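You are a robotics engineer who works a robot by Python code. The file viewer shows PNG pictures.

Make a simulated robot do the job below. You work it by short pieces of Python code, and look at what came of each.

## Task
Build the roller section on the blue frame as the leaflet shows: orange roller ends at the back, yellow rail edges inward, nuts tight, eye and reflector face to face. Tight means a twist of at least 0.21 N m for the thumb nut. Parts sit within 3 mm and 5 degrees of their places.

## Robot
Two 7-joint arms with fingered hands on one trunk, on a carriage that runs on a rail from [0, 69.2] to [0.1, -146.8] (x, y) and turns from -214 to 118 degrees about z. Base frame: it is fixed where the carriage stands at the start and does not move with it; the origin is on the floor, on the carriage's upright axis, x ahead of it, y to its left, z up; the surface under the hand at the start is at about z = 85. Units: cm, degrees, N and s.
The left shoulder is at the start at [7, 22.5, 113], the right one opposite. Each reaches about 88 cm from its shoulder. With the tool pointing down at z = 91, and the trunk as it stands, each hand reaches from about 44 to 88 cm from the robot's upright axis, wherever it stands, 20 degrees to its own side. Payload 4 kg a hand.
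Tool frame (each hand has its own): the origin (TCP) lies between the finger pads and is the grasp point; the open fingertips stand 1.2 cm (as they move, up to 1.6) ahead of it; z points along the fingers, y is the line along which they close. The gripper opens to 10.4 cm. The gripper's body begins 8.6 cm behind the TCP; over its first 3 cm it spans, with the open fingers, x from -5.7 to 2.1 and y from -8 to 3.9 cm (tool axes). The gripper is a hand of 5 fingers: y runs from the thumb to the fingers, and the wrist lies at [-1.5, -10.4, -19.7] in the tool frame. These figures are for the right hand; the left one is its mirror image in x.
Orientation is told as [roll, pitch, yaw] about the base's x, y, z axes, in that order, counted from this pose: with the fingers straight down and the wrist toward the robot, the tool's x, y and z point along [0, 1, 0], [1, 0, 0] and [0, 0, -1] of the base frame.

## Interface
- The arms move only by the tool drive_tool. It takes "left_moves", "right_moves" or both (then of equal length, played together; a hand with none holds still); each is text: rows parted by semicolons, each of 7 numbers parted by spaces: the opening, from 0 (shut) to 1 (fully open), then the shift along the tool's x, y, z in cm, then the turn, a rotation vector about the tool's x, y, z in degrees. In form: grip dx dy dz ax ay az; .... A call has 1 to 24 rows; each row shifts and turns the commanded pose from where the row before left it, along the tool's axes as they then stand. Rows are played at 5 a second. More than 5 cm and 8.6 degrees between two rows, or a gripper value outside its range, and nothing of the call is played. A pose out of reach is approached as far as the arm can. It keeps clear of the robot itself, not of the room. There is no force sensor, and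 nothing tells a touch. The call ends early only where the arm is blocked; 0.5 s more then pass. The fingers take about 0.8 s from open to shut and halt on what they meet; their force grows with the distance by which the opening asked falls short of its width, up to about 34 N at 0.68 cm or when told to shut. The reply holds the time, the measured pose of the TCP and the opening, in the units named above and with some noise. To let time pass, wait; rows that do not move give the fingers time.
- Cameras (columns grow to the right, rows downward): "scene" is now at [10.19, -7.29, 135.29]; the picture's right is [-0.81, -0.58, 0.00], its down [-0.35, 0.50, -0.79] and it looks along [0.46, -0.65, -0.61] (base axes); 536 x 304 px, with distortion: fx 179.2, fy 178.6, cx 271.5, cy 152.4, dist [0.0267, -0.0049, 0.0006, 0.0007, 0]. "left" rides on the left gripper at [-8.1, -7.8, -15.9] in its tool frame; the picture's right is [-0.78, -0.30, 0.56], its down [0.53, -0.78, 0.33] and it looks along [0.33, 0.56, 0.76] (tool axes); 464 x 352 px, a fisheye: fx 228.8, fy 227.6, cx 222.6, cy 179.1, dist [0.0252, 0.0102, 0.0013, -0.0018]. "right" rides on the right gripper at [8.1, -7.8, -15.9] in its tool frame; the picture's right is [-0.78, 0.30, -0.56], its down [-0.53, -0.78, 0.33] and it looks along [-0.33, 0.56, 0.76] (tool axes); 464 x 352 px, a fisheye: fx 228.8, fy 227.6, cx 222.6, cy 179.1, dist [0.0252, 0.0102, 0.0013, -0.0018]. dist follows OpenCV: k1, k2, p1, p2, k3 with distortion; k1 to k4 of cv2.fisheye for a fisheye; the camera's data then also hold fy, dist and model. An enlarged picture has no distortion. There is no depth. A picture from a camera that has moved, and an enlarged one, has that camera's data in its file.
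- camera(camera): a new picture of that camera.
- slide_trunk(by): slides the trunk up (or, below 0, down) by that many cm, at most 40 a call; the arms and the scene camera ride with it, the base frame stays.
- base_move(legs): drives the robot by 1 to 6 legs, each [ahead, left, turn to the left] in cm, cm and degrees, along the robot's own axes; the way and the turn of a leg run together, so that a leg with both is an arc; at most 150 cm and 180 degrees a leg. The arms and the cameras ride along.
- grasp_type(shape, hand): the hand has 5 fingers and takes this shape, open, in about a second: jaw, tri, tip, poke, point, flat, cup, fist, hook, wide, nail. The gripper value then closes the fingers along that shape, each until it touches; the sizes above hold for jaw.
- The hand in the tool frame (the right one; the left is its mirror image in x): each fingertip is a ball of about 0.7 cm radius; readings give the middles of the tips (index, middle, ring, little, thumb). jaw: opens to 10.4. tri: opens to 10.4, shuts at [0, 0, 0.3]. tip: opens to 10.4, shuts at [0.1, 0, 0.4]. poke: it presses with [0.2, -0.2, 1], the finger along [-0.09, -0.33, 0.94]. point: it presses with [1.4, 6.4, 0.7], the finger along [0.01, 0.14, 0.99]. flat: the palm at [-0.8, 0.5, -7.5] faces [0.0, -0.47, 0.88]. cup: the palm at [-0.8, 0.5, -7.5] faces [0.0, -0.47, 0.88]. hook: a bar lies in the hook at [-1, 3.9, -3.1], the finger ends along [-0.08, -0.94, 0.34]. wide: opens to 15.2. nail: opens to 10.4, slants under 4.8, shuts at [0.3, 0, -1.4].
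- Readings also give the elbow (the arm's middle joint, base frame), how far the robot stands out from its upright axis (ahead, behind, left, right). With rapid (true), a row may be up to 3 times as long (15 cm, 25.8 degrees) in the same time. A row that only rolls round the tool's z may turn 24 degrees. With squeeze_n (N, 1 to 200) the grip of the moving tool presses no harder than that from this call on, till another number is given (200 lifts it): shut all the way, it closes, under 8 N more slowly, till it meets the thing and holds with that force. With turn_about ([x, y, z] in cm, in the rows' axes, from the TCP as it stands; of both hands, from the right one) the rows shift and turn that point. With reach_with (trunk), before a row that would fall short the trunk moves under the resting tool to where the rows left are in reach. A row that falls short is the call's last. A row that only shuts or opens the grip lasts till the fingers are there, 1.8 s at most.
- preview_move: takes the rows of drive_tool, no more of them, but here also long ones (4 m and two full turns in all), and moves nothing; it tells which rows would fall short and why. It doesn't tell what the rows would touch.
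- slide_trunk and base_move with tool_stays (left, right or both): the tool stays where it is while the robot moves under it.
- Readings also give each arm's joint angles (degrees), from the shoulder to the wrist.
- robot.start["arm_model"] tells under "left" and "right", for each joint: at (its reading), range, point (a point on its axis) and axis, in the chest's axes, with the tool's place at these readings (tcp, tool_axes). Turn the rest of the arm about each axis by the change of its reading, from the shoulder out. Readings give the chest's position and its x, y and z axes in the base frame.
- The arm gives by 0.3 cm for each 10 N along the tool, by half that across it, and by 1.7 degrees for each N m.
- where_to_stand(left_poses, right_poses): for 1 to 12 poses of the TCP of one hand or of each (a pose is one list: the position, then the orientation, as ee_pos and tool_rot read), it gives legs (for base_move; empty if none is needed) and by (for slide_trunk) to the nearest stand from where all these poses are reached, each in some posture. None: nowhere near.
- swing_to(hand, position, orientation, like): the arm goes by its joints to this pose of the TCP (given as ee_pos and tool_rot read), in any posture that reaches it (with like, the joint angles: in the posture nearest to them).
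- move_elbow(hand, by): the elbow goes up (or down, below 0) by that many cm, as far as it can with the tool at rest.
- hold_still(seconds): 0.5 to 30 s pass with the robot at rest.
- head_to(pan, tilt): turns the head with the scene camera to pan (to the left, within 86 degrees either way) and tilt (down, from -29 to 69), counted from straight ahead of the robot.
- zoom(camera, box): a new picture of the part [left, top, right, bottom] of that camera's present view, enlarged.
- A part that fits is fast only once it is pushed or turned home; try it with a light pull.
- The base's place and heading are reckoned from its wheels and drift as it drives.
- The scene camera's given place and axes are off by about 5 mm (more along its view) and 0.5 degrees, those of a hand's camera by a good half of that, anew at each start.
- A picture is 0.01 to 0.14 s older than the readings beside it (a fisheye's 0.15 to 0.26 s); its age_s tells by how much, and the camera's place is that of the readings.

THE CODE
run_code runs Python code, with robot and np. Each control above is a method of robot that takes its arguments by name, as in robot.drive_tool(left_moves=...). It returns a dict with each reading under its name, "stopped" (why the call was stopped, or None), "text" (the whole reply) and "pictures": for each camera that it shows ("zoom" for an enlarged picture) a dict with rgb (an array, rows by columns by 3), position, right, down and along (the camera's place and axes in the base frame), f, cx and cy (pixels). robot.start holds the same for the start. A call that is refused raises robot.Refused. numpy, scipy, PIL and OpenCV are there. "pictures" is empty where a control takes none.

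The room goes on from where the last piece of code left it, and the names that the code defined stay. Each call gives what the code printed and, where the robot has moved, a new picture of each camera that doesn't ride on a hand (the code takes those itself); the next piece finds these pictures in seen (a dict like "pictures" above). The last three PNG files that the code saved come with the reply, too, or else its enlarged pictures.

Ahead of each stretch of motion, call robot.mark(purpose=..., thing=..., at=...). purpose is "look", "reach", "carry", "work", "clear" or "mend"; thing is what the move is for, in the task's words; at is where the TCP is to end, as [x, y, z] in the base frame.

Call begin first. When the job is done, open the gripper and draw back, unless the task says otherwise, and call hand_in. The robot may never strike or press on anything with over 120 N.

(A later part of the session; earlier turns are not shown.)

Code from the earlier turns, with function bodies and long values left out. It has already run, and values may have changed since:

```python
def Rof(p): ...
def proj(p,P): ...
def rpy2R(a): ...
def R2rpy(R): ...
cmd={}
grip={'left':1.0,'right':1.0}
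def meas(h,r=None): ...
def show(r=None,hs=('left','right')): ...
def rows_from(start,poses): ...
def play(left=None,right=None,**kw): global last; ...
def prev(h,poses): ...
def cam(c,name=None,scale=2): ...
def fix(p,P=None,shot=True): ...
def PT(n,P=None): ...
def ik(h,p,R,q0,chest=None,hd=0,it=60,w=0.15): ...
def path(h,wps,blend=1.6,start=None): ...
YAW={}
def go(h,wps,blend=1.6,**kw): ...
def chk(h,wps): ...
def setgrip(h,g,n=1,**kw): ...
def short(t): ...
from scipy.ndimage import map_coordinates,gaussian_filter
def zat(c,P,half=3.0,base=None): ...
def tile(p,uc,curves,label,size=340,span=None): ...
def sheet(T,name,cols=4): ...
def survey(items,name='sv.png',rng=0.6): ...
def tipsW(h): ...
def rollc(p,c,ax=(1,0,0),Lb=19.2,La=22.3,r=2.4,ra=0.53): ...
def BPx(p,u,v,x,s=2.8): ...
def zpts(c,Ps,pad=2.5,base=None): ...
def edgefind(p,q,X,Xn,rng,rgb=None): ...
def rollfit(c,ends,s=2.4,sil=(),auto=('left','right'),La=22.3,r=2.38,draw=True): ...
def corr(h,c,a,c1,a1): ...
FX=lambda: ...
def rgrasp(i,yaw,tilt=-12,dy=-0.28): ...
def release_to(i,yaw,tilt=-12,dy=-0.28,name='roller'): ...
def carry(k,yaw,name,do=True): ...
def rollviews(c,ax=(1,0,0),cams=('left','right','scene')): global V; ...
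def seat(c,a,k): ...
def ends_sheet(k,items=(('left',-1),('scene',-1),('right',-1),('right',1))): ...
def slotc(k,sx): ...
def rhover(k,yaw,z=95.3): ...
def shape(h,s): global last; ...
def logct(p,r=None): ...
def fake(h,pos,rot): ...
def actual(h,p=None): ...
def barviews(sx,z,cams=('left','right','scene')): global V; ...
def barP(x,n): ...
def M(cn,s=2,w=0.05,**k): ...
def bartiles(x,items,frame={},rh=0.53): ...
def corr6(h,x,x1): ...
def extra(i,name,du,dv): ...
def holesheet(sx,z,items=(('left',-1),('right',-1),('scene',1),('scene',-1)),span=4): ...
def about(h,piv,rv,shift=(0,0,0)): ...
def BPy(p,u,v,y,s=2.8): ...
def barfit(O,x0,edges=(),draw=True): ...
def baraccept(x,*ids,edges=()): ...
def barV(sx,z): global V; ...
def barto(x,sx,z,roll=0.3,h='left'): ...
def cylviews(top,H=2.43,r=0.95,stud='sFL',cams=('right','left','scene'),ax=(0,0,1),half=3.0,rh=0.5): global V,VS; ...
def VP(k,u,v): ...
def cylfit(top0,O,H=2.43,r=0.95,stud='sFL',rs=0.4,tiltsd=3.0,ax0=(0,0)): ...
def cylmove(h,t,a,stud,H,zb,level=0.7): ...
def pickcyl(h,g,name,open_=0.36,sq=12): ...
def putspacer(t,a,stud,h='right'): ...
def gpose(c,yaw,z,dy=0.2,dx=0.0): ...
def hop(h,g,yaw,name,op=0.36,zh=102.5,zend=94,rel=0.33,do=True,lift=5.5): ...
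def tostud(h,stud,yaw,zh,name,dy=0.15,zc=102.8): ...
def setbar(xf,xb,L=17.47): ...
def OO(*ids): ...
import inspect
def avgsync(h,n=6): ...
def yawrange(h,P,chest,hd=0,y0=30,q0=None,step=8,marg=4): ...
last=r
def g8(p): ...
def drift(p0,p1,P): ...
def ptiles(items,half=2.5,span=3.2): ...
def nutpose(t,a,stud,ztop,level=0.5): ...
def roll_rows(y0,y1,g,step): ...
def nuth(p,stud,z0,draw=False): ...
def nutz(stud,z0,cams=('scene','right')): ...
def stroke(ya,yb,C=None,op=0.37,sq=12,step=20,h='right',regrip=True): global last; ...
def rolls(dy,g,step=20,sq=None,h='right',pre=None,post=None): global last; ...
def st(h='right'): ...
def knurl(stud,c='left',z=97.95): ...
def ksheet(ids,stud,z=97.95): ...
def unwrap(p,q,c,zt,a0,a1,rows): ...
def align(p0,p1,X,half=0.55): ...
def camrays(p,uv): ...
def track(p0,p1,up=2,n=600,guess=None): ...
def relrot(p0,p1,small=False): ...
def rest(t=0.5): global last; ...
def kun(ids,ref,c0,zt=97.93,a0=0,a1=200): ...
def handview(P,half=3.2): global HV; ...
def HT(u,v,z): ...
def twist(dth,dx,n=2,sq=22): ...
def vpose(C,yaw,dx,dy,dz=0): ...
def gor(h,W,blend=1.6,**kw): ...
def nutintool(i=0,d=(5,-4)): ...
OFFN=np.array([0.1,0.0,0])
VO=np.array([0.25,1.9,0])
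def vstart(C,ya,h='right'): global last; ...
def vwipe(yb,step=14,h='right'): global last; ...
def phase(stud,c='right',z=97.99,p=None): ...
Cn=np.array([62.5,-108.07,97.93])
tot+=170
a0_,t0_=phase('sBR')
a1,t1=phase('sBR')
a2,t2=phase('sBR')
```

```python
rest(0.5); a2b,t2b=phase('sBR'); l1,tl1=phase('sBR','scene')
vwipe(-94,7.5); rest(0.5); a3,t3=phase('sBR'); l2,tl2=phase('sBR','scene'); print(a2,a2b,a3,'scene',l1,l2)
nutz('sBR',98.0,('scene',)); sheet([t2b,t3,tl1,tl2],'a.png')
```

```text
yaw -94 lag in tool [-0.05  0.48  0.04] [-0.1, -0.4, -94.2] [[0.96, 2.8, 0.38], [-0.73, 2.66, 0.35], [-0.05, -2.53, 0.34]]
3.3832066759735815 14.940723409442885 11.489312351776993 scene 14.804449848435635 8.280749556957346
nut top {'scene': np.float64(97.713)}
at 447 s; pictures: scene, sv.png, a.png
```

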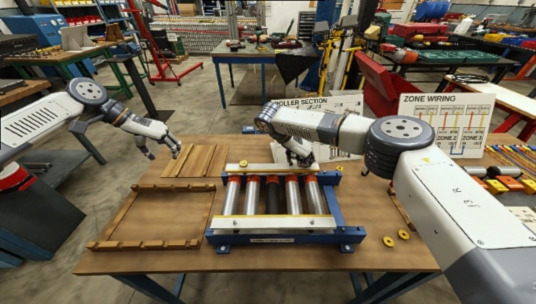

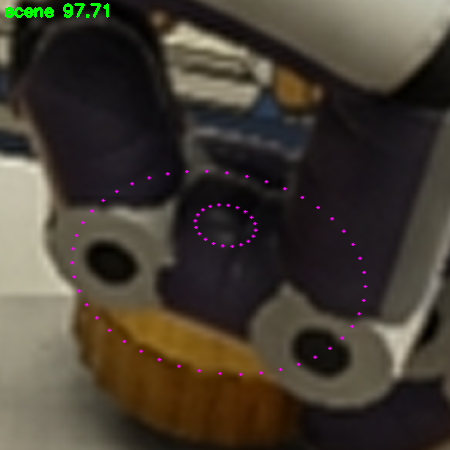

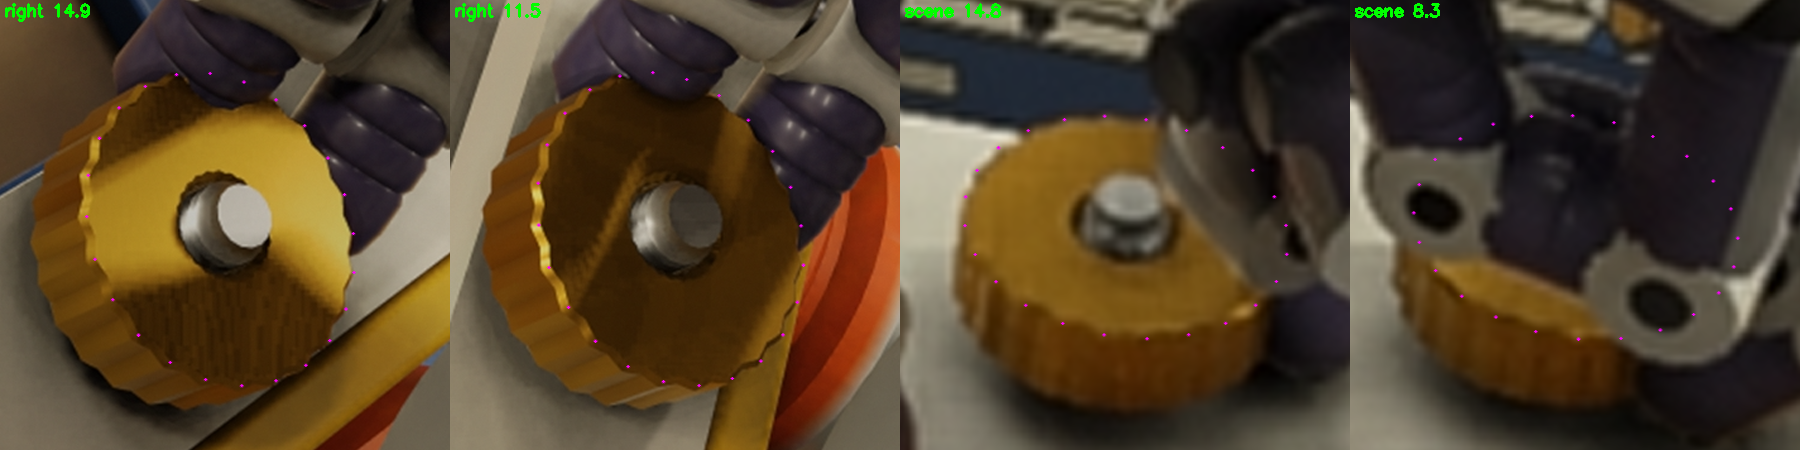

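```python
vwipe(-101,7.5); rest(0.5); a4,t4=phase('sBR'); print(a3,a4); sheet([t3,t4],'a.png'); st()
```

```text
yaw -101 lag in tool [-0.01  0.56  0.  ] [0.1, -0.2, -101.5] [[0.9, 2.63, 0.36], [-0.85, 2.6, 0.42], [-0.05, -2.53, 0.34]]
11.489312351776993 7.119131150776753
yaw -101 lag [-0.14 -0.57  0.  ] [ 0.05 -0.65  0.08] rot [ 0.1 -0.3 -0.5] [ 0.2  -0.36 -0.5 ] gap 3.43 [[0.9, 2.63, 0.36], [-0.88, 2.53, 0.38], [-0.05, -2.53, 0.34]]
at 448 s; pictures: scene, a.png
```

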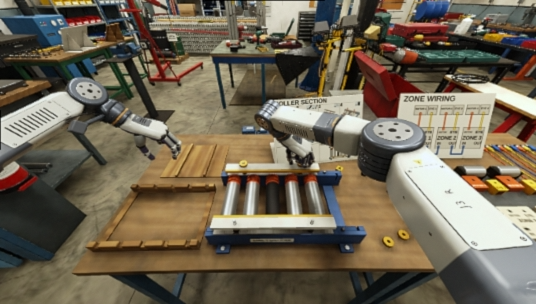

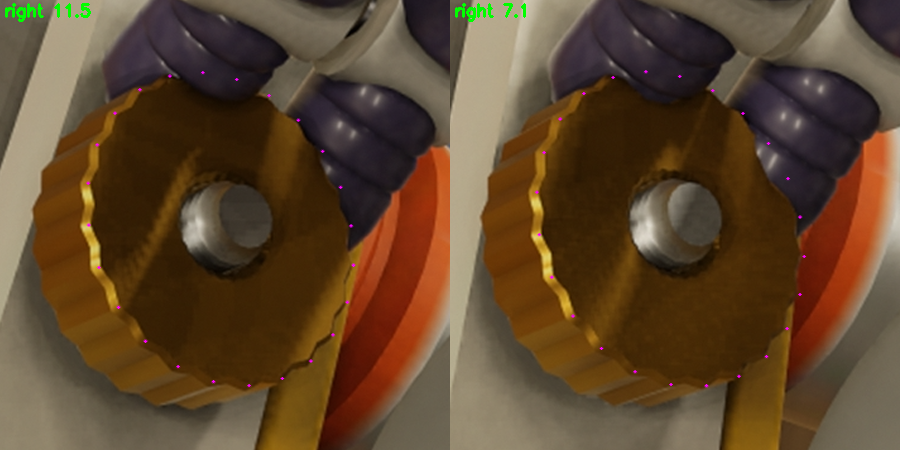

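```python
def vback(C,ya,h='right'):
    """take the fingers off the rim, swing back to ya, press them on again"""
    global last
    p,R=cmd[h]; y=YAW[h]; c=p+R@OFFN; R1=rpy2R([0,0,ya])
    rows=rows_from((c,R),[(np.array(C,float),R,0.37)])+roll_rows(y,ya,0.37,23.5)+rows_from((np.array(C,float),R1),[(np.array(C)-R1@(v-OFFN),R1,0.33) for v in (np.array([0.1,0.9,0]),VO)])
    last=robot.drive_tool(right_moves='; '.join(rows),squeeze_n=200,turn_about=[float(v) for v in OFFN])
    cmd[h]=(np.array(C)-R1@VO,R1); YAW[h]=ya; grip[h]=0.33
    if last['stopped']: print('STOPPED',last['stopped'],last['text'])
def vtest(stud):
    rest(0.5); a,ta=phase(stud); vwipe(YAW['right']-7,7.5); rest(0.5); b,tb=phase(stud); d=(a-b+5)%15-5
    print('phase',round(a,1),round(b,1),'nut followed',round(d,1)); sheet([ta,tb],'a.png'); return d
vback(Cn,30); vwipe(-65,8.2); vtest('sBR'); nutz('sBR',98.0,('scene',))
```

```text
yaw -65 lag in tool [-0.17  0.71 -0.17] [0.2, -0.5, -65.1] [[0.85, 2.55, 0.38], [-0.86, 2.29, 0.41], [-0.05, -2.53, 0.34]]
yaw -72 lag in tool [-0.15  0.45 -0.09] [0.1, -0.4, -72.0] [[0.95, 2.84, 0.39], [-0.9, 2.58, 0.38], [-0.05, -2.53, 0.34]]
phase 1.6 1.6 nut followed -0.1
nut top {'scene': np.float64(97.74)}
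at 456 s; pictures: scene, a.png, sv.png
```

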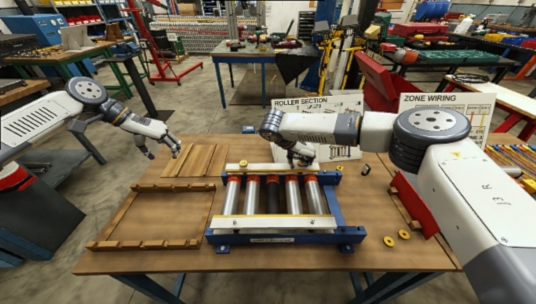

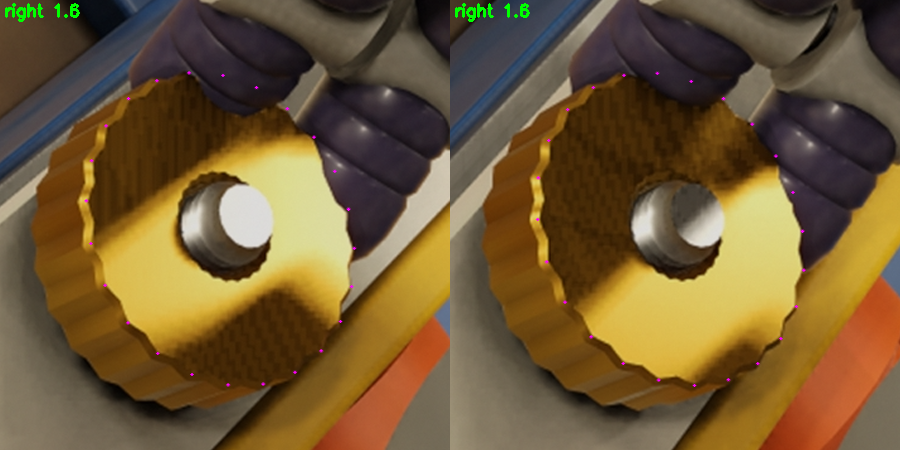

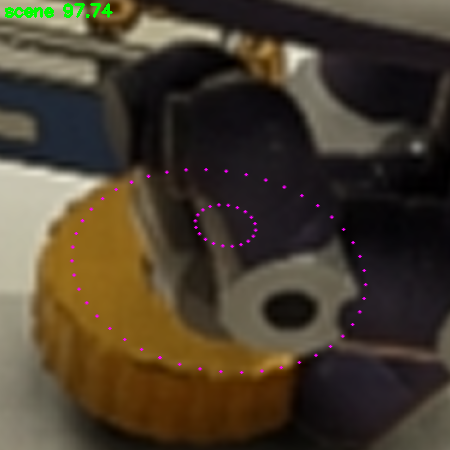

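```python
def vfast(yb,step=15,h='right'):
    global last
    p,R=cmd[h]; c=p+R@VO
    last=robot.drive_tool(right_moves='; '.join(roll_rows(YAW[h],yb,0.33,step)+['0.33 0 0 0 0 0 0']*2),turn_about=[float(v) for v in VO],rapid=True)
    R=rpy2R([0,0,yb]); cmd[h]=(c-R@VO,R); YAW[h]=yb
    if last['stopped']: print('STOPPED',last['stopped'],last['text'])
    print('yaw',yb,'lag in tool',(R.T@(meas(h)[0]-cmd[h][0])).round(2),last[h+'_tool_rot'],np.array(last[h+'_fingertips'])[[0,1,4]].tolist())
vfast(-112,14); b,tb=phase('sBR'); print(b); sheet([tb],'a.png'); st()
```

```text
yaw -112 lag in tool [ 0.43  0.58 -0.11] [0.6, -0.3, -111.9] [[0.95, 2.43, 0.45], [-0.94, 2.74, 0.38], [-0.05, -2.53, 0.34]]
1.1544031232967567
yaw -112 lag [ 0.18 -0.7   0.11] [ 0.11 -0.65  0.  ] rot [ 0.6 -0.3  0.1] [ 0.54 -0.19  0.31] gap 3.53 [[0.95, 2.43, 0.45], [-0.94, 2.74, 0.38], [-0.05, -2.53, 0.34]]
at 457 s; pictures: scene, a.png
```

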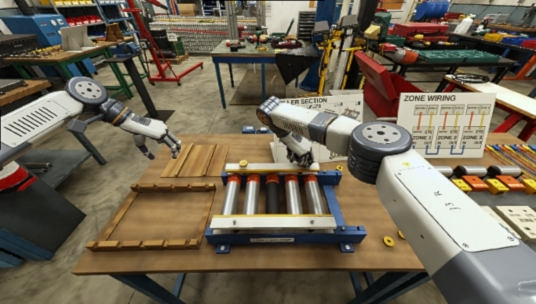

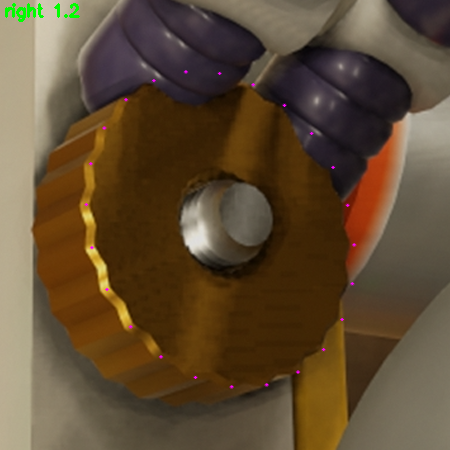

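```python
ch=np.array([0,-96.1,121.])
def sweep(P,ys,q0):
    q=np.array(q0,float); out=[]
    for y_ in ys:
        q,e,el=ik('right',np.array(P,float),rpy2R([0,0,y_]),q,chest=ch,it=40); out.append((y_,q.round().tolist(),round(float(e),2),el.round().tolist()))
    return out
q0=[70,50,-60,80,105,-90,-80]
for nm,P in (('sFR',(39.7,-108.07,98.1)),('sFL',(39.66,-86.49,98.1)),('n4',(39.12,-133.41,86.2)),('n3',(41.33,-139.35,86.2))):
    print(nm)
    up=sweep(P,range(100,281,20),q0); dn=sweep(P,range(80,-121,-20),up[0][1])
    for o in up[::-1]+dn: print('  ',*o)
```

```text
sFR
   280 [107.0, 19.0, -112.0, 121.0, 94.0, -105.0, -171.0] 3.83 [39.0, -128.0, 130.0]
   260 [108.0, 17.0, -114.0, 114.0, 106.0, -103.0, -169.0] 0.0 [39.0, -127.0, 130.0]
   240 [105.0, 19.0, -113.0, 108.0, 114.0, -103.0, -157.0] 0.0 [39.0, -128.0, 129.0]
   220 [102.0, 22.0, -110.0, 104.0, 120.0, -102.0, -143.0] 0.0 [39.0, -130.0, 127.0]
   200 [98.0, 27.0, -105.0, 102.0, 124.0, -100.0, -128.0] 0.0 [38.0, -132.0, 125.0]
   180 [92.0, 33.0, -97.0, 101.0, 124.0, -97.0, -111.0] 0.0 [37.0, -135.0, 122.0]
   160 [83.0, 39.0, -87.0, 104.0, 122.0, -93.0, -94.0] 0.0 [35.0, -138.0, 118.0]
   140 [74.0, 44.0, -75.0, 108.0, 116.0, -88.0, -76.0] 0.0 [32.0, -141.0, 114.0]
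   120 [67.0, 49.0, -67.0, 114.0, 110.0, -81.0, -59.0] 0.0 [29.0, -143.0, 112.0]
   100 [63.0, 54.0, -64.0, 121.0, 101.0, -72.0, -39.0] 0.0 [27.0, -145.0, 112.0]
   80 [63.0, 58.0, -65.0, 128.0, 89.0, -64.0, -16.0] 0.0 [25.0, -147.0, 113.0]
   60 [63.0, 60.0, -66.0, 135.0, 73.0, -63.0, 13.0] 0.0 [24.0, -147.0, 113.0]
   40 [63.0, 58.0, -68.0, 141.0, 56.0, -71.0, 41.0] 0.0 [25.0, -147.0, 113.0]
   20 [68.0, 53.0, -75.0, 143.0, 46.0, -85.0, 67.0] 0.76 [27.0, -145.0, 113.0]
   0 [82.0, 46.0, -90.0, 143.0, 45.0, -96.0, 96.0] 0.77 [32.0, -142.0, 118.0]
   -20 [100.0, 35.0, -108.0, 141.0, 57.0, -98.0, 127.0] 0.0 [36.0, -136.0, 126.0]
   -40 [109.0, 25.0, -115.0, 135.0, 72.0, -98.0, 149.0] 0.0 [37.0, -131.0, 131.0]
   -60 [114.0, 18.0, -119.0, 128.0, 87.0, -95.0, 165.0] 0.0 [37.0, -127.0, 134.0]
   -80 [128.0, 5.0, -133.0, 121.0, 108.0, -79.0, 171.0] 0.82 [35.0, -120.0, 141.0]
   -100 [137.0, -7.0, -145.0, 114.0, 132.0, -68.0, 171.0] 0.18 [31.0, -113.0, 144.0]
   -120 [137.0, -10.0, -146.0, 108.0, 148.0, -68.0, 171.0] 4.45 [31.0, -112.0, 144.0]
sFL
   280 [97.0, -15.0, -101.0, 85.0, 97.0, -114.0, -171.0] 3.69 [39.0, -108.0, 124.0]
   260 [101.0, -17.0, -106.0, 77.0, 112.0, -110.0, -169.0] 0.0 [38.0, -107.0, 126.0]
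   240 [99.0, -16.0, -106.0, 72.0, 119.0, -109.0, -154.0] 0.0 [39.0, -108.0, 125.0]
   220 [96.0, -13.0, -103.0, 70.0, 125.0, -107.0, -138.0] 0.0 [40.0, -109.0, 124.0]
   200 [92.0, -8.0, -98.0, 71.0, 126.0, -102.0, -120.0] 0.0 [40.0, -112.0, 122.0]
   180 [87.0, -2.0, -91.0, 75.0, 123.0, -96.0, -102.0] 0.0 [41.0, -116.0, 119.0]
   160 [81.0, 4.0, -84.0, 82.0, 117.0, -90.0, -82.0] 0.0 [41.0, -119.0, 116.0]
   140 [76.0, 10.0, -78.0, 90.0, 109.0, -82.0, -62.0] 0.0 [40.0, -123.0, 113.0]
   120 [73.0, 15.0, -75.0, 99.0, 98.0, -73.0, -41.0] 0.0 [39.0, -125.0, 112.0]
   100 [71.0, 18.0, -75.0, 107.0, 85.0, -68.0, -16.0] 0.0 [38.0, -127.0, 111.0]
   80 [72.0, 20.0, -78.0, 115.0, 70.0, -66.0, 12.0] 0.0 [38.0, -128.0, 111.0]
   60 [74.0, 19.0, -81.0, 120.0, 55.0, -72.0, 40.0] 0.0 [39.0, -128.0, 112.0]
   40 [78.0, 15.0, -86.0, 122.0, 47.0, -82.0, 67.0] 0.0 [40.0, -125.0, 114.0]
   20 [88.0, 9.0, -95.0, 121.0, 49.0, -89.0, 94.0] 0.0 [41.0, -122.0, 120.0]
   0 [100.0, 0.0, -103.0, 117.0, 60.0, -92.0, 119.0] 0.0 [41.0, -117.0, 126.0]
   -20 [107.0, -8.0, -107.0, 110.0, 74.0, -94.0, 138.0] 0.0 [39.0, -112.0, 130.0]
   -40 [111.0, -13.0, -110.0, 102.0, 88.0, -95.0, 152.0] 0.0 [38.0, -109.0, 132.0]
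   -60 [114.0, -18.0, -113.0, 93.0, 102.0, -95.0, 163.0] 0.0 [36.0, -106.0, 133.0]
   -80 [117.0, -22.0, -119.0, 85.0, 119.0, -94.0, 171.0] 0.33 [35.0, -104.0, 134.0]
   -100 [124.0, -22.0, -130.0, 78.0, 140.0, -89.0, 171.0] 3.84 [33.0, -104.0, 137.0]
   -120 [129.0, -22.0, -141.0, 75.0, 162.0, -86.0, 171.0] 6.99 [32.0, -105.0, 139.0]
n4
   280 [120.0, 53.0, -146.0, 129.0, 61.0, -78.0, -171.0] 16.08 [26.0, -145.0, 130.0]
   260 [113.0, 49.0, -146.0, 121.0, 74.0, -83.0, -171.0] 7.57 [29.0, -144.0, 129.0]
   240 [101.0, 55.0, -132.0, 114.0, 81.0, -94.0, -171.0] 3.44 [28.0, -146.0, 123.0]
   220 [89.0, 58.0, -116.0, 107.0, 88.0, -101.0, -170.0] 0.0 [26.0, -147.0, 120.0]
   200 [85.0, 60.0, -109.0, 101.0, 96.0, -102.0, -158.0] 0.0 [26.0, -147.0, 119.0]
   180 [78.0, 62.0, -100.0, 96.0, 103.0, -101.0, -146.0] 0.0 [24.0, -148.0, 117.0]
   160 [67.0, 66.0, -85.0, 94.0, 107.0, -99.0, -133.0] 0.0 [22.0, -149.0, 115.0]
   140 [54.0, 69.0, -70.0, 93.0, 109.0, -95.0, -119.0] 0.0 [19.0, -150.0, 113.0]
   120 [44.0, 73.0, -60.0, 95.0, 113.0, -86.0, -105.0] 0.0 [16.0, -151.0, 113.0]
   100 [39.0, 79.0, -58.0, 99.0, 117.0, -71.0, -93.0] 0.0 [13.0, -152.0, 115.0]
   80 [33.0, 86.0, -57.0, 105.0, 119.0, -55.0, -79.0] 0.0 [10.0, -152.0, 118.0]
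   60 [30.0, 91.0, -59.0, 112.0, 116.0, -38.0, -61.0] 0.0 [8.0, -153.0, 121.0]
   40 [27.0, 95.0, -60.0, 119.0, 95.0, -24.0, -25.0] 0.0 [7.0, -153.0, 123.0]
   20 [28.0, 96.0, -63.0, 126.0, 49.0, -24.0, 34.0] 0.0 [7.0, -153.0, 123.0]
   0 [32.0, 94.0, -68.0, 131.0, 27.0, -40.0, 70.0] 0.0 [7.0, -153.0, 122.0]
   -20 [33.0, 89.0, -67.0, 134.0, 23.0, -60.0, 90.0] 0.0 [9.0, -153.0, 119.0]
   -40 [34.0, 82.0, -66.0, 135.0, 25.0, -80.0, 104.0] 0.0 [11.0, -152.0, 116.0]
   -60 [38.0, 74.0, -67.0, 132.0, 30.0, -98.0, 119.0] 0.0 [15.0, -151.0, 113.0]
   -80 [50.0, 68.0, -76.0, 127.0, 40.0, -108.0, 138.0] 0.0 [18.0, -150.0, 112.0]
   -100 [66.0, 65.0, -91.0, 121.0, 56.0, -111.0, 158.0] 0.0 [22.0, -148.0, 114.0]
   -120 [70.0, 62.0, -93.0, 114.0, 69.0, -112.0, 171.0] 1.23 [24.0, -148.0, 115.0]
n3
   280 [126.0, 68.0, -146.0, 123.0, 58.0, -78.0, -171.0] 22.74 [19.0, -150.0, 128.0]
   260 [117.0, 57.0, -146.0, 115.0, 71.0, -82.0, -171.0] 12.86 [25.0, -147.0, 128.0]
   240 [108.0, 57.0, -141.0, 107.0, 80.0, -89.0, -171.0] 7.14 [26.0, -147.0, 125.0]
   220 [93.0, 61.0, -120.0, 99.0, 86.0, -99.0, -171.0] 3.66 [25.0, -148.0, 121.0]
   200 [85.0, 62.0, -110.0, 92.0, 94.0, -103.0, -170.0] 0.0 [25.0, -148.0, 119.0]
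   180 [80.0, 63.0, -102.0, 86.0, 101.0, -103.0, -157.0] 0.0 [24.0, -148.0, 118.0]
   160 [71.0, 66.0, -90.0, 82.0, 107.0, -102.0, -144.0] 0.0 [22.0, -149.0, 116.0]
   140 [60.0, 68.0, -74.0, 81.0, 110.0, -99.0, -129.0] 0.0 [20.0, -149.0, 114.0]
   120 [48.0, 72.0, -61.0, 82.0, 113.0, -92.0, -115.0] 0.0 [17.0, -150.0, 113.0]
   100 [41.0, 77.0, -57.0, 86.0, 119.0, -79.0, -102.0] 0.0 [14.0, -151.0, 115.0]
   80 [34.0, 83.0, -54.0, 92.0, 123.0, -63.0, -88.0] 0.0 [11.0, -152.0, 117.0]
   60 [29.0, 90.0, -56.0, 100.0, 125.0, -45.0, -73.0] 0.0 [9.0, -153.0, 120.0]
   40 [27.0, 95.0, -58.0, 107.0, 116.0, -28.0, -48.0] 0.0 [7.0, -153.0, 123.0]
   20 [21.0, 98.0, -55.0, 115.0, 77.0, -19.0, 6.0] 0.0 [7.0, -153.0, 124.0]
   0 [28.0, 97.0, -62.0, 121.0, 39.0, -30.0, 58.0] 0.0 [7.0, -153.0, 123.0]
   -20 [31.0, 93.0, -64.0, 125.0, 29.0, -49.0, 83.0] 0.0 [8.0, -153.0, 122.0]
   -40 [32.0, 87.0, -62.0, 127.0, 29.0, -68.0, 98.0] 0.0 [10.0, -152.0, 119.0]
   -60 [35.0, 80.0, -61.0, 125.0, 32.0, -87.0, 112.0] 0.0 [12.0, -152.0, 115.0]
   -80 [42.0, 74.0, -65.0, 121.0, 39.0, -101.0, 127.0] 0.0 [15.0, -151.0, 113.0]
   -100 [55.0, 69.0, -77.0, 114.0, 50.0, -108.0, 145.0] 0.0 [19.0, -150.0, 114.0]
   -120 [69.0, 66.0, -90.0, 107.0, 65.0, -109.0, 162.0] 0.0 [21.0, -149.0, 115.0]
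at 457 s; pictures: none, as the robot has not moved
```

```python
exec(inspect.getsource(path).replace('def path(h,wps,blend=1.6,start=None):','def path(h,wps,blend=1.6,start=None,rot=8.0):').replace('/8.0,1e-3','/rot,1e-3'))
def gor(h,W,blend=1.6,rot=8.0,n0=2,**kw):
    P=path(h,W,blend,rot=rot)
    if rot>8.4: kw['rapid']=True
    r=play(**{h:P+[P[-1]]*n0},**kw); y=R2rpy(cmd[h][1])[2]
    ye=[w[1] for w in W if w[1] is not None]; ye=ye[-1][2] if ye else YAW[h]; YAW[h]=y+360*np.round((ye-y)/360); return r
def ikpath(h,P,show_=True):
    q=np.array(last[h+'_joint angles'],float); Q=[]
    for p,R,g in P:
        q,e,el=ik(h,p,R,q,it=25); Q.append(np.r_[q,e,el])
    Q=np.array(Q)
    if show_: print('min',Q.min(0).round(),'\nmax',Q.max(0).round(),'\nend',Q[-1].round(),'step',np.abs(np.diff(Q[:,:7],axis=0)).max(0).round())
    return Q
gN=gpose(PT('n4'),165,86.2,0.0,-0.05)
c_=vpose(Cn,-112,0.1,0.0)[0]
W=[(c_,None,0.42,1.0),(c_+[0,0,4],(0,0,-105),0.42,2.0),((55,-113,104),(0,0,20),0.42),((41,-130,102),(0,0,150),0.42),((gN[0],gN[1],96),(0,0,165),0.42,3),((gN[0],gN[1],89.5),None,0.42,2.4)]
P=path('right',W,rot=17); print(len(P)); ikpath('right',P)
t_=short(prev('right',P[::2]+[P[-1],(gN,P[-1][1],0.42)])); print(t_)
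if 'every row' in t_:
    robot.mark(purpose='clear',thing='second thumb nut',at=list(c_+[0,0,4]))
    play(right=[(vpose(Cn,-112,0.15,0.9)[0],cmd['right'][1],0.36),(c_,cmd['right'][1],0.42),(c_+[0,0,1.6],cmd['right'][1],0.42)])
    robot.mark(purpose='reach',thing='third thumb nut',at=list(gN))
    gor('right',W[1:],rot=17); show(hs=['right']); survey({'right':['n4']}); p=cam('right','r0.png',2)
```

```text
26
min [  81.   -2. -121.   43.   59. -111. -136.    0.   22. -149.  120.] 
max [ 108.   68.  -79.  116.  124.  -53.  154.    0.   41. -116.  132.] 
end [  81.   65. -101.   95.  110.  -98. -136.    0.   23. -149.  120.] step [ 4.  8.  7. 13. 16. 11. 30.]
every row is in reach
right [38.87, -133.31, 89.57] [-0.1, 0.3, 164.7] gap 4.25 J [79.0, 64.0, -102.0, 94.0, 109.0, -95.0, -137.0] elb [23.0, -148.0, 121.0]
t 464.4 base [-0.12, -96.33, -0.7] chest [0.1, -96.05, 124.89]
0 right n4 off [0.081 0.112] score 2.3
at 464 s; pictures: scene, sv.png, r0.png
```

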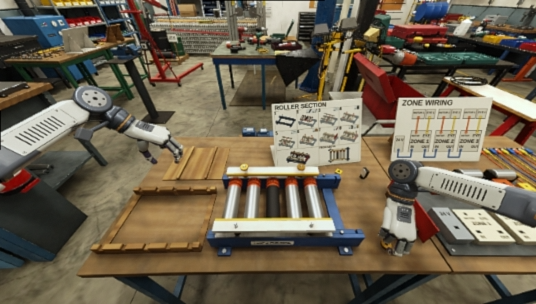

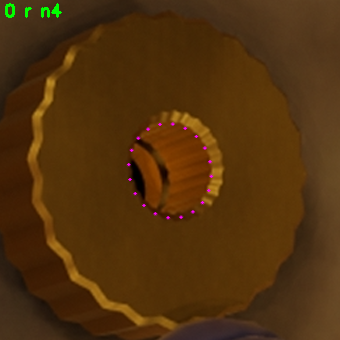

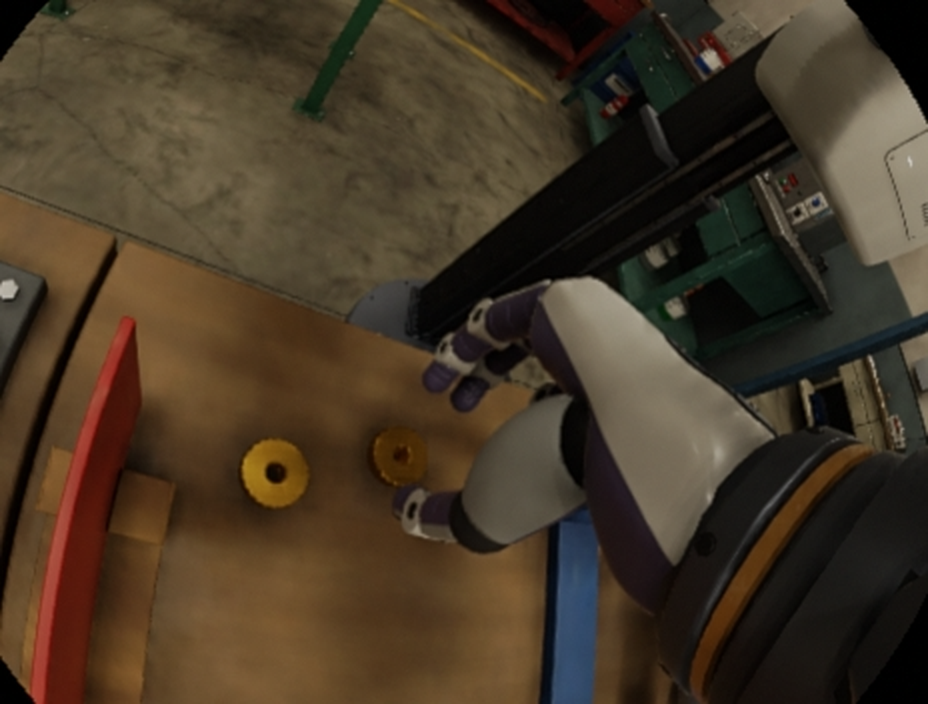

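```python
PL1=cam('right'); PL1z=zpts('right',[(39.8,-145.9,93.9),(39.8,-145.9,86),(50,-145.9,93.9)],2)
nt,X,a=nutintool(); print(nt,X,a[0],cmd['right'][0])
R_=cmd['right'][1]; gN=cmd['right'][0]+R_@np.array([nt[0]-0.02,nt[1]+0.05,0]); gN[2]=86.17; print(gN)
go('right',[(gN,None,0.42,1.5)]); show()
setgrip('right',0,squeeze_n=12); print(last['right_finger_gap'],last['right_fingertips'])
handview(np.r_[gN[:2],86.28])
```

```text
[-0.136 -0.112  3.354] [  39.149 -133.25    86.28 ] [  38.994 -133.345   89.633] [  39.131 -133.364   89.5  ]
[  39.232 -133.229   86.17 ]
left [57.82, -61.99, 105.97] [0.0, -0.2, -79.7] gap 5.23 J [80.0, 60.0, -73.0, 75.0, 117.0, -81.0, -66.0] elb [26.0, -45.0, 122.0]
right [39.02, -133.22, 86.2] [0.0, 0.3, 164.7] gap 4.25 J [75.0, 62.0, -103.0, 91.0, 108.0, -92.0, -139.0] elb [24.0, -147.0, 120.0]
t 465.6 base [-0.12, -96.33, -0.7] chest [0.1, -96.05, 124.89]
2.29 [[0.9, 1.94, 0.5], [-0.8, 1.72, 0.43], [-2.47, -0.72, -5.97], [-3.58, -0.74, -6.58], [0.0, -1.86, 0.27]]
at 467 s; pictures: scene, hv.png
```

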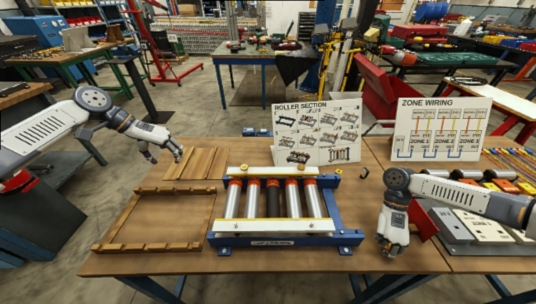

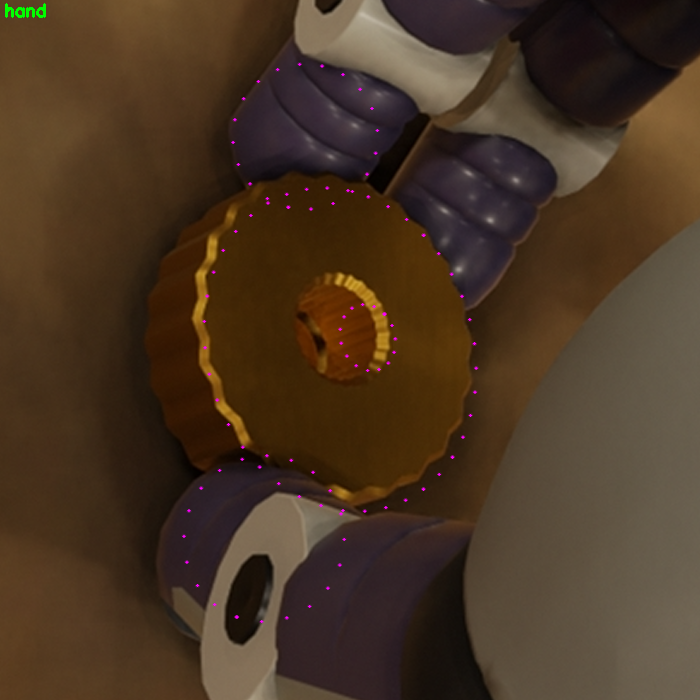

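```python
g=cmd['right'][0].copy(); YA=238
s_=vpose(np.r_[PT('sFL')[:2]+[0.08,0],100.05],YA,0.13,0.12)[0]
W=[(g+[0,0,2.5],None,0,1.3),((g[0],g[1]+1,98),(0,0,168),0,3.5),((39.5,-120,103),(0,0,190),0),((s_[0],s_[1]-1,102.5),(0,0,YA),0),(s_,None,0,1.2)]
ikpath('right',path('right',W))
t_=short(chk('right',W+[(s_-[0,0,2.2],None,0),(s_-[0,0,2.2],(0,0,-15),0)])); print(YA,t_)
if 'every row' in t_:
    robot.mark(purpose='carry',thing='third thumb nut',at=list(s_))
    gor('right',W); show(hs=['right']); print(last['right_fingertips'], last.get("right joints allow a turn about the tool's z of"))
    top=np.r_[PT('sFL')[:2],100.15]
    cylviews(top,H=0.9,r=1.5,stud='sFL',half=2.8)
```

```text
min [  74.  -16. -108.   71.  107. -109. -153.    0.   23. -149.  120.] 
max [ 101.   66.  -98.  107.  124.  -93. -131.    0.   41. -107.  131.] 
end [  96.  -16. -106.   71.  118. -108. -153.    0.   39. -107.  128.] step [6. 8. 3. 7. 3. 3. 5.]
238 every row is in reach
right [39.8, -86.25, 100.19] [-0.1, 0.2, -122.3] gap 2.37 J [89.0, -15.0, -98.0, 70.0, 109.0, -115.0, -150.0] elb [39.0, -108.0, 124.0]
t 471.6 base [-0.12, -96.33, -0.7] chest [0.11, -96.06, 124.89]
[[0.89, 1.81, 0.33], [-0.91, 1.72, 0.38], [-2.47, -0.4, -6.57], [-3.65, -0.53, -7.01], [-0.11, -2.02, 0.24]] [150.0, -30.0]
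at 472 s; pictures: scene, sv.png
```

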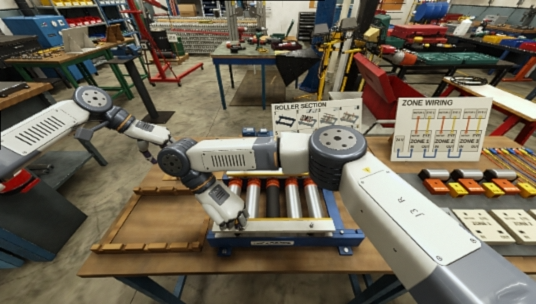

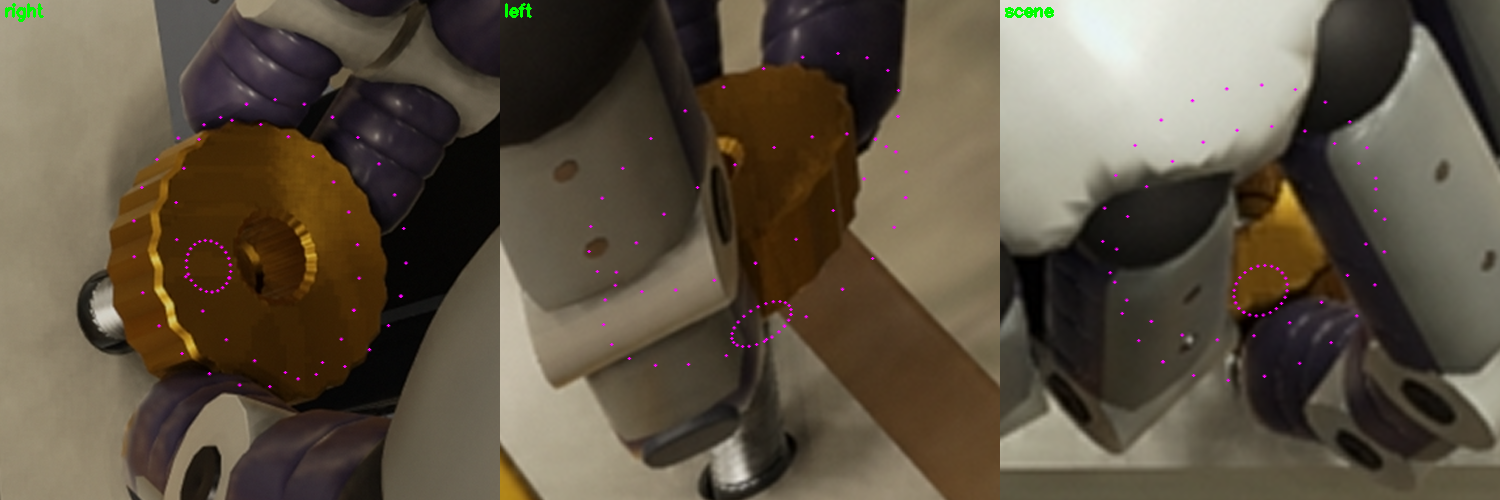

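```python
O=[('c','right',275,256,0),('rim','right',387,255,0.03),('rim','right',245,122,0.03),('rim','right',153,250,0.05),('rim','right',300,403,0.05),('rim','right',109,255,0.9),('base','right',115,312),
   ('base','left',748,466),('ss','left',779,350),('ss','left',783,430),('rim','left',795,66,0.03),('rim','left',730,76,0.03),('sil','left',857,150),('rim','left',772,314,0.9),('rim','left',835,255,0.9)]
ap,aR=actual('right')
t,a=cylfit(top,O,H=0.9,r=1.5,stud='sFL')
print('in tool',aR.T@(t-ap), aR.T@a, ap,cmd['right'][0])
```

```text
top [ 39.79  -86.425 100.302] tilt [-0.968 -0.257] +- [0.038 0.046 0.065 0.905 1.218] bottom - stud [0.151 0.084 1.053] max res 1.8
in tool [-0.032  0.257 -0.116] [-0.015  0.009 -1.   ] [ 39.954 -86.224 100.187] [ 39.688 -86.334 100.05 ]
at 472 s; pictures: fit.png
```

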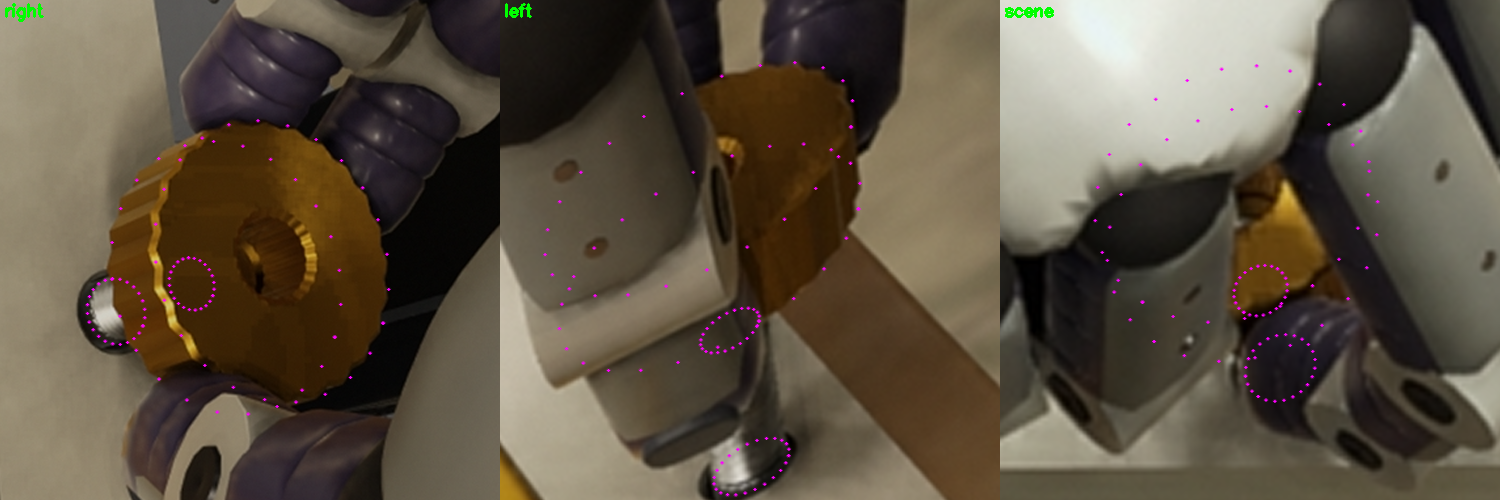

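```python
def nutdown(t,a,stud):
    p1,r1=nutpose(t,a,stud,99.85); p2,r2=nutpose(t,a,stud,99.2); p3,r3=nutpose(t,a,stud,98.4); y0=YAW['right']; l0=meas('right')[0]-cmd['right'][0]
    gor('right',[(p1,r1,None,0.3),(p2,r2,None,0.35)],blend=1,n0=0); lag=meas('right')[0]-p2; print(l0,lag)
    if lag[2]-l0[2]<0.22:
        gor('right',[(p3,r3,None,0.5)],blend=1); st()
    handview(np.r_[PT(stud)[:2],98.46])
nutdown(t,a,'sFL')
```

```text
[0.112 0.084 0.14 ] [ 0.081 -0.042 -0.048]
yaw 238.00109090343625 lag [0.06 0.14 0.28] [0.12 0.13 0.15] rot [  -0.2   -0.5 -360.4] [  -0.11   -0.43 -360.29] gap 2.18 [[0.92, 1.7, 0.41], [-0.91, 1.72, 0.38], [-0.06, -1.99, 0.32]]
at 474 s; pictures: scene, hv.png
```

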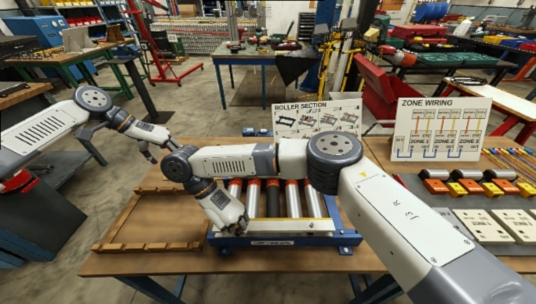

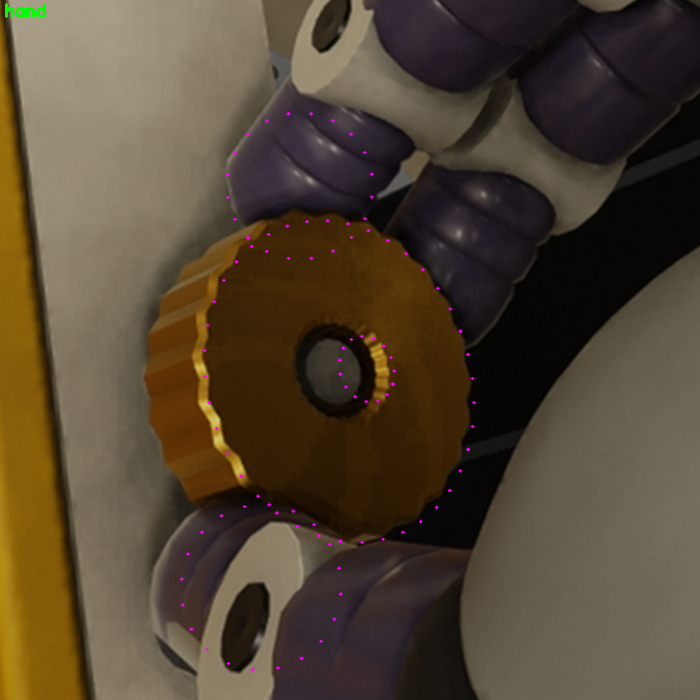

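```python
OFFN=np.array([0.1,0.1,0]); print(cmd['right'][0]+cmd['right'][1]@OFFN)
Cn=np.array([39.6,-86.53,98.3])
P=[(*vpose(Cn,y_,0.1,0.1),0) for y_ in np.linspace(232,-10,14)]; t_=short(prev('right',P)); print(t_)
if 'every row' in t_:
    robot.mark(purpose='work',thing='third thumb nut',at=[39.65,-86.5,98.2])
    play(right=[(*vpose(Cn,232,0.1,0.1),0.0)]); YAW['right']=232
    stroke(232,-5,regrip=False,step=17); tot=243
    nutz('sFL',98.38,('scene','left')); handview(Cn); print(last['chest position'])
```

```text
[ 39.571 -86.556  98.149]
every row is in reach
dt 3.7 lag [ 0.08 -0.04  0.07] rot [0.2, -0.2, -5.5] gap 2.3 [[0.94, 1.86, 0.44], [-1.05, 1.74, 0.42], [0.18, -1.87, 0.36]] [60.0, -270.0] [  80.    0.  -95.  115.   46. -107.  115.]
nut top {'scene': np.float64(98.09), 'left': np.float64(98.323)}
[0.07, -96.04, 124.5]
at 478 s; pictures: scene, sv.png, hv.png
```

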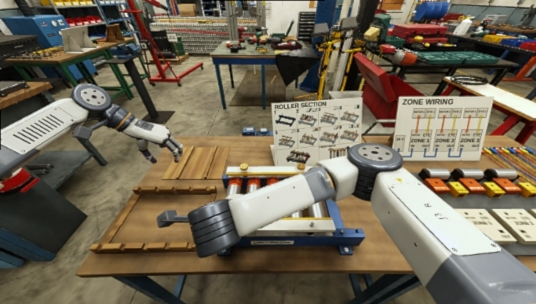

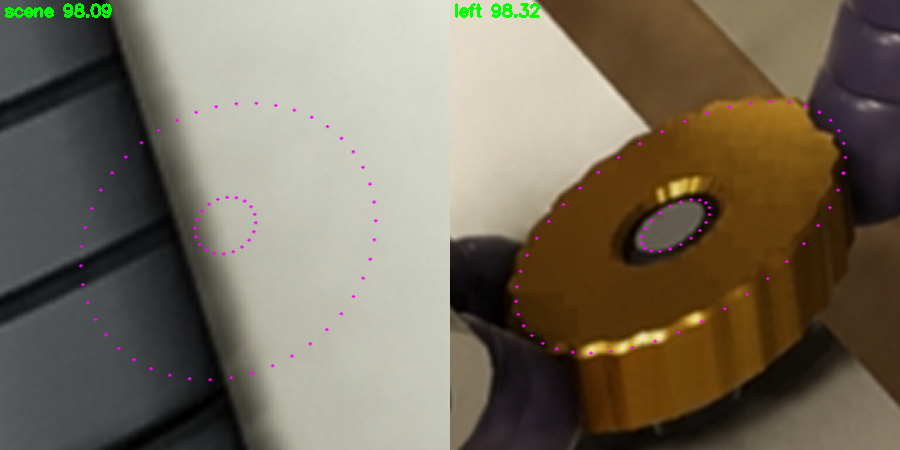

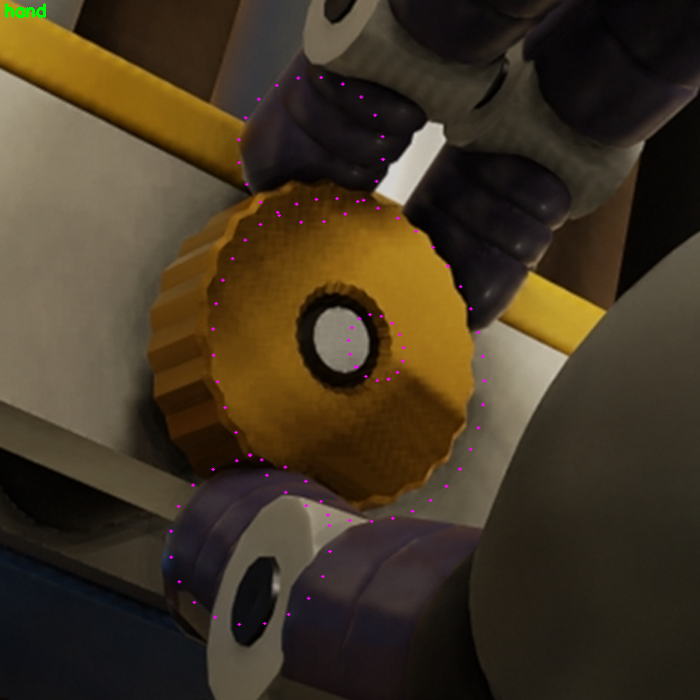

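```python
src=inspect.getsource(stroke).replace("rows+=['0 0 0 0 0 0 0']+roll_rows(ya,yb,0,step)","k=len(rows)+1; rows+=['0 0 0 0 0 0 0']+roll_rows(ya,yb,0,step)").replace("for i in range(0,len(rows),24):","for part in ([rows] if len(rows)<=24 else [rows[:k],rows[k:]]):").replace("rows[i:i+24]","part")
exec(src)
OFFN=np.array([0.1,0.0,0]); zc=98.33
for i in range(4):
    if not stroke(235,-15,C=(39.62,-86.5,zc-0.08),step=21): break
    zc-=0.08; tot+=250
    nutz('sFL',zc,('left',))
    if abs(last['right_fingertips'][4][0])>0.5: break
print(tot); handview(np.r_[PT('sFL')[:2],zc])
```

```text
dt 8.1 lag [ 0.2   0.09 -0.02] rot [0.4, 0.0, -15.4] gap 2.37 [[0.88, 1.68, 0.38], [-0.88, 1.66, 0.34], [-0.1, -2.12, 0.19]] [50.0, -280.0] [  80.   -3.  -96.  111.   49. -111.  124.]
nut top {'left': np.float64(98.241)}
dt 8.1 lag [ 0.07  0.06 -0.07] rot [0.0, -0.1, -15.3] gap 2.08 [[0.9, 1.79, 0.43], [-0.89, 1.73, 0.43], [-0.06, -2.01, 0.26]] [50.0, -280.0] [  80.   -3.  -95.  111.   48. -112.  123.]
nut top {'left': np.float64(98.108)}
dt 8.3 lag [ 0.1   0.03 -0.02] rot [0.2, -0.2, -15.3] gap 1.99 [[0.97, 1.71, 0.47], [-0.89, 1.73, 0.43], [-0.02, -1.98, 0.38]] [50.0, -280.0] [  80.   -2.  -95.  111.   48. -112.  123.]
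nut top {'left': np.float64(98.056)}
dt 8.5 lag [ 0.04  0.16 -0.01] rot [0.1, 0.1, -15.0] gap 2.29 [[0.88, 1.68, 0.36], [-0.89, 1.7, 0.47], [-0.02, -1.98, 0.38]] [50.0, -280.0] [  81.   -3.  -96.  111.   50. -111.  124.]
nut top {'left': np.float64(97.99)}
1243
at 511 s; pictures: scene, sv.png, hv.png
```

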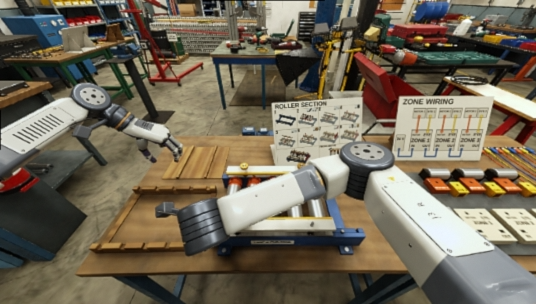

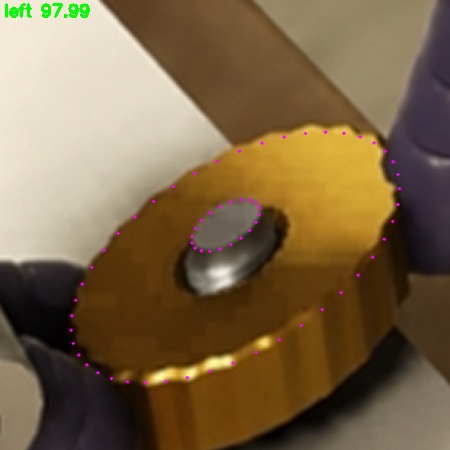

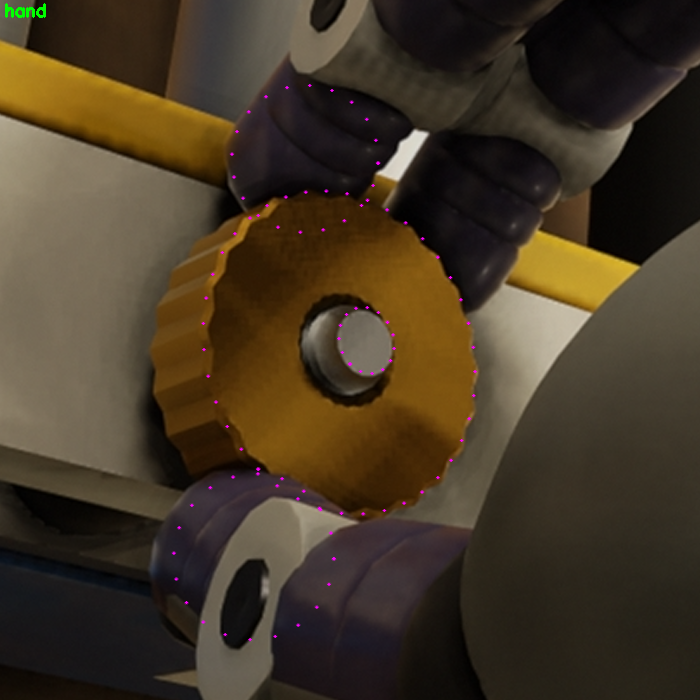

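```python
Cn=np.array([39.62,-86.5,97.9])
stroke(235,90,C=Cn+[0,0,0.06],step=21); tot+=145
vstart(Cn,90); vfast(0,13); a1,t1=phase('sFL'); vfast(-38,13); a2,t2=phase('sFL'); print(a1,a2); sheet([t1,t2],'a.png'); st()
nutz('sFL',97.95,('left',))
```

```text
dt 6.8 lag [0.04 0.15 0.07] rot [0.1, -0.1, 90.0] gap 2.04 [[0.94, 1.62, 0.55], [-0.89, 1.7, 0.47], [-0.02, -1.98, 0.38]] [160.0, -170.0] [ 87.  20. -99. 110.  84. -44.   0.]
yaw 0 lag in tool [ 0.37  1.21 -0.05] [0.3, -0.5, 0.2] [[0.91, 2.35, 0.35], [-0.85, 2.49, 0.41], [0.0, -2.49, 0.22]]
yaw -38 lag in tool [ 0.72  1.28 -0.11] [0.6, -0.6, -37.8] [[0.66, 2.19, 0.41], [-0.78, 2.51, 0.36], [0.0, -2.49, 0.22]]
4.2218025058181174 6.496450042910313
yaw -38 lag [ 1.45 -0.22  0.11] [ 1.31 -0.19  0.05] rot [ 0.6 -0.6  0.2] [ 0.63 -0.67  0.3 ] gap 3.36 [[0.66, 2.19, 0.41], [-0.78, 2.51, 0.36], [0.0, -2.49, 0.22]]
nut top {'left': np.float64(97.892)}
at 523 s; pictures: scene, a.png, sv.png
```

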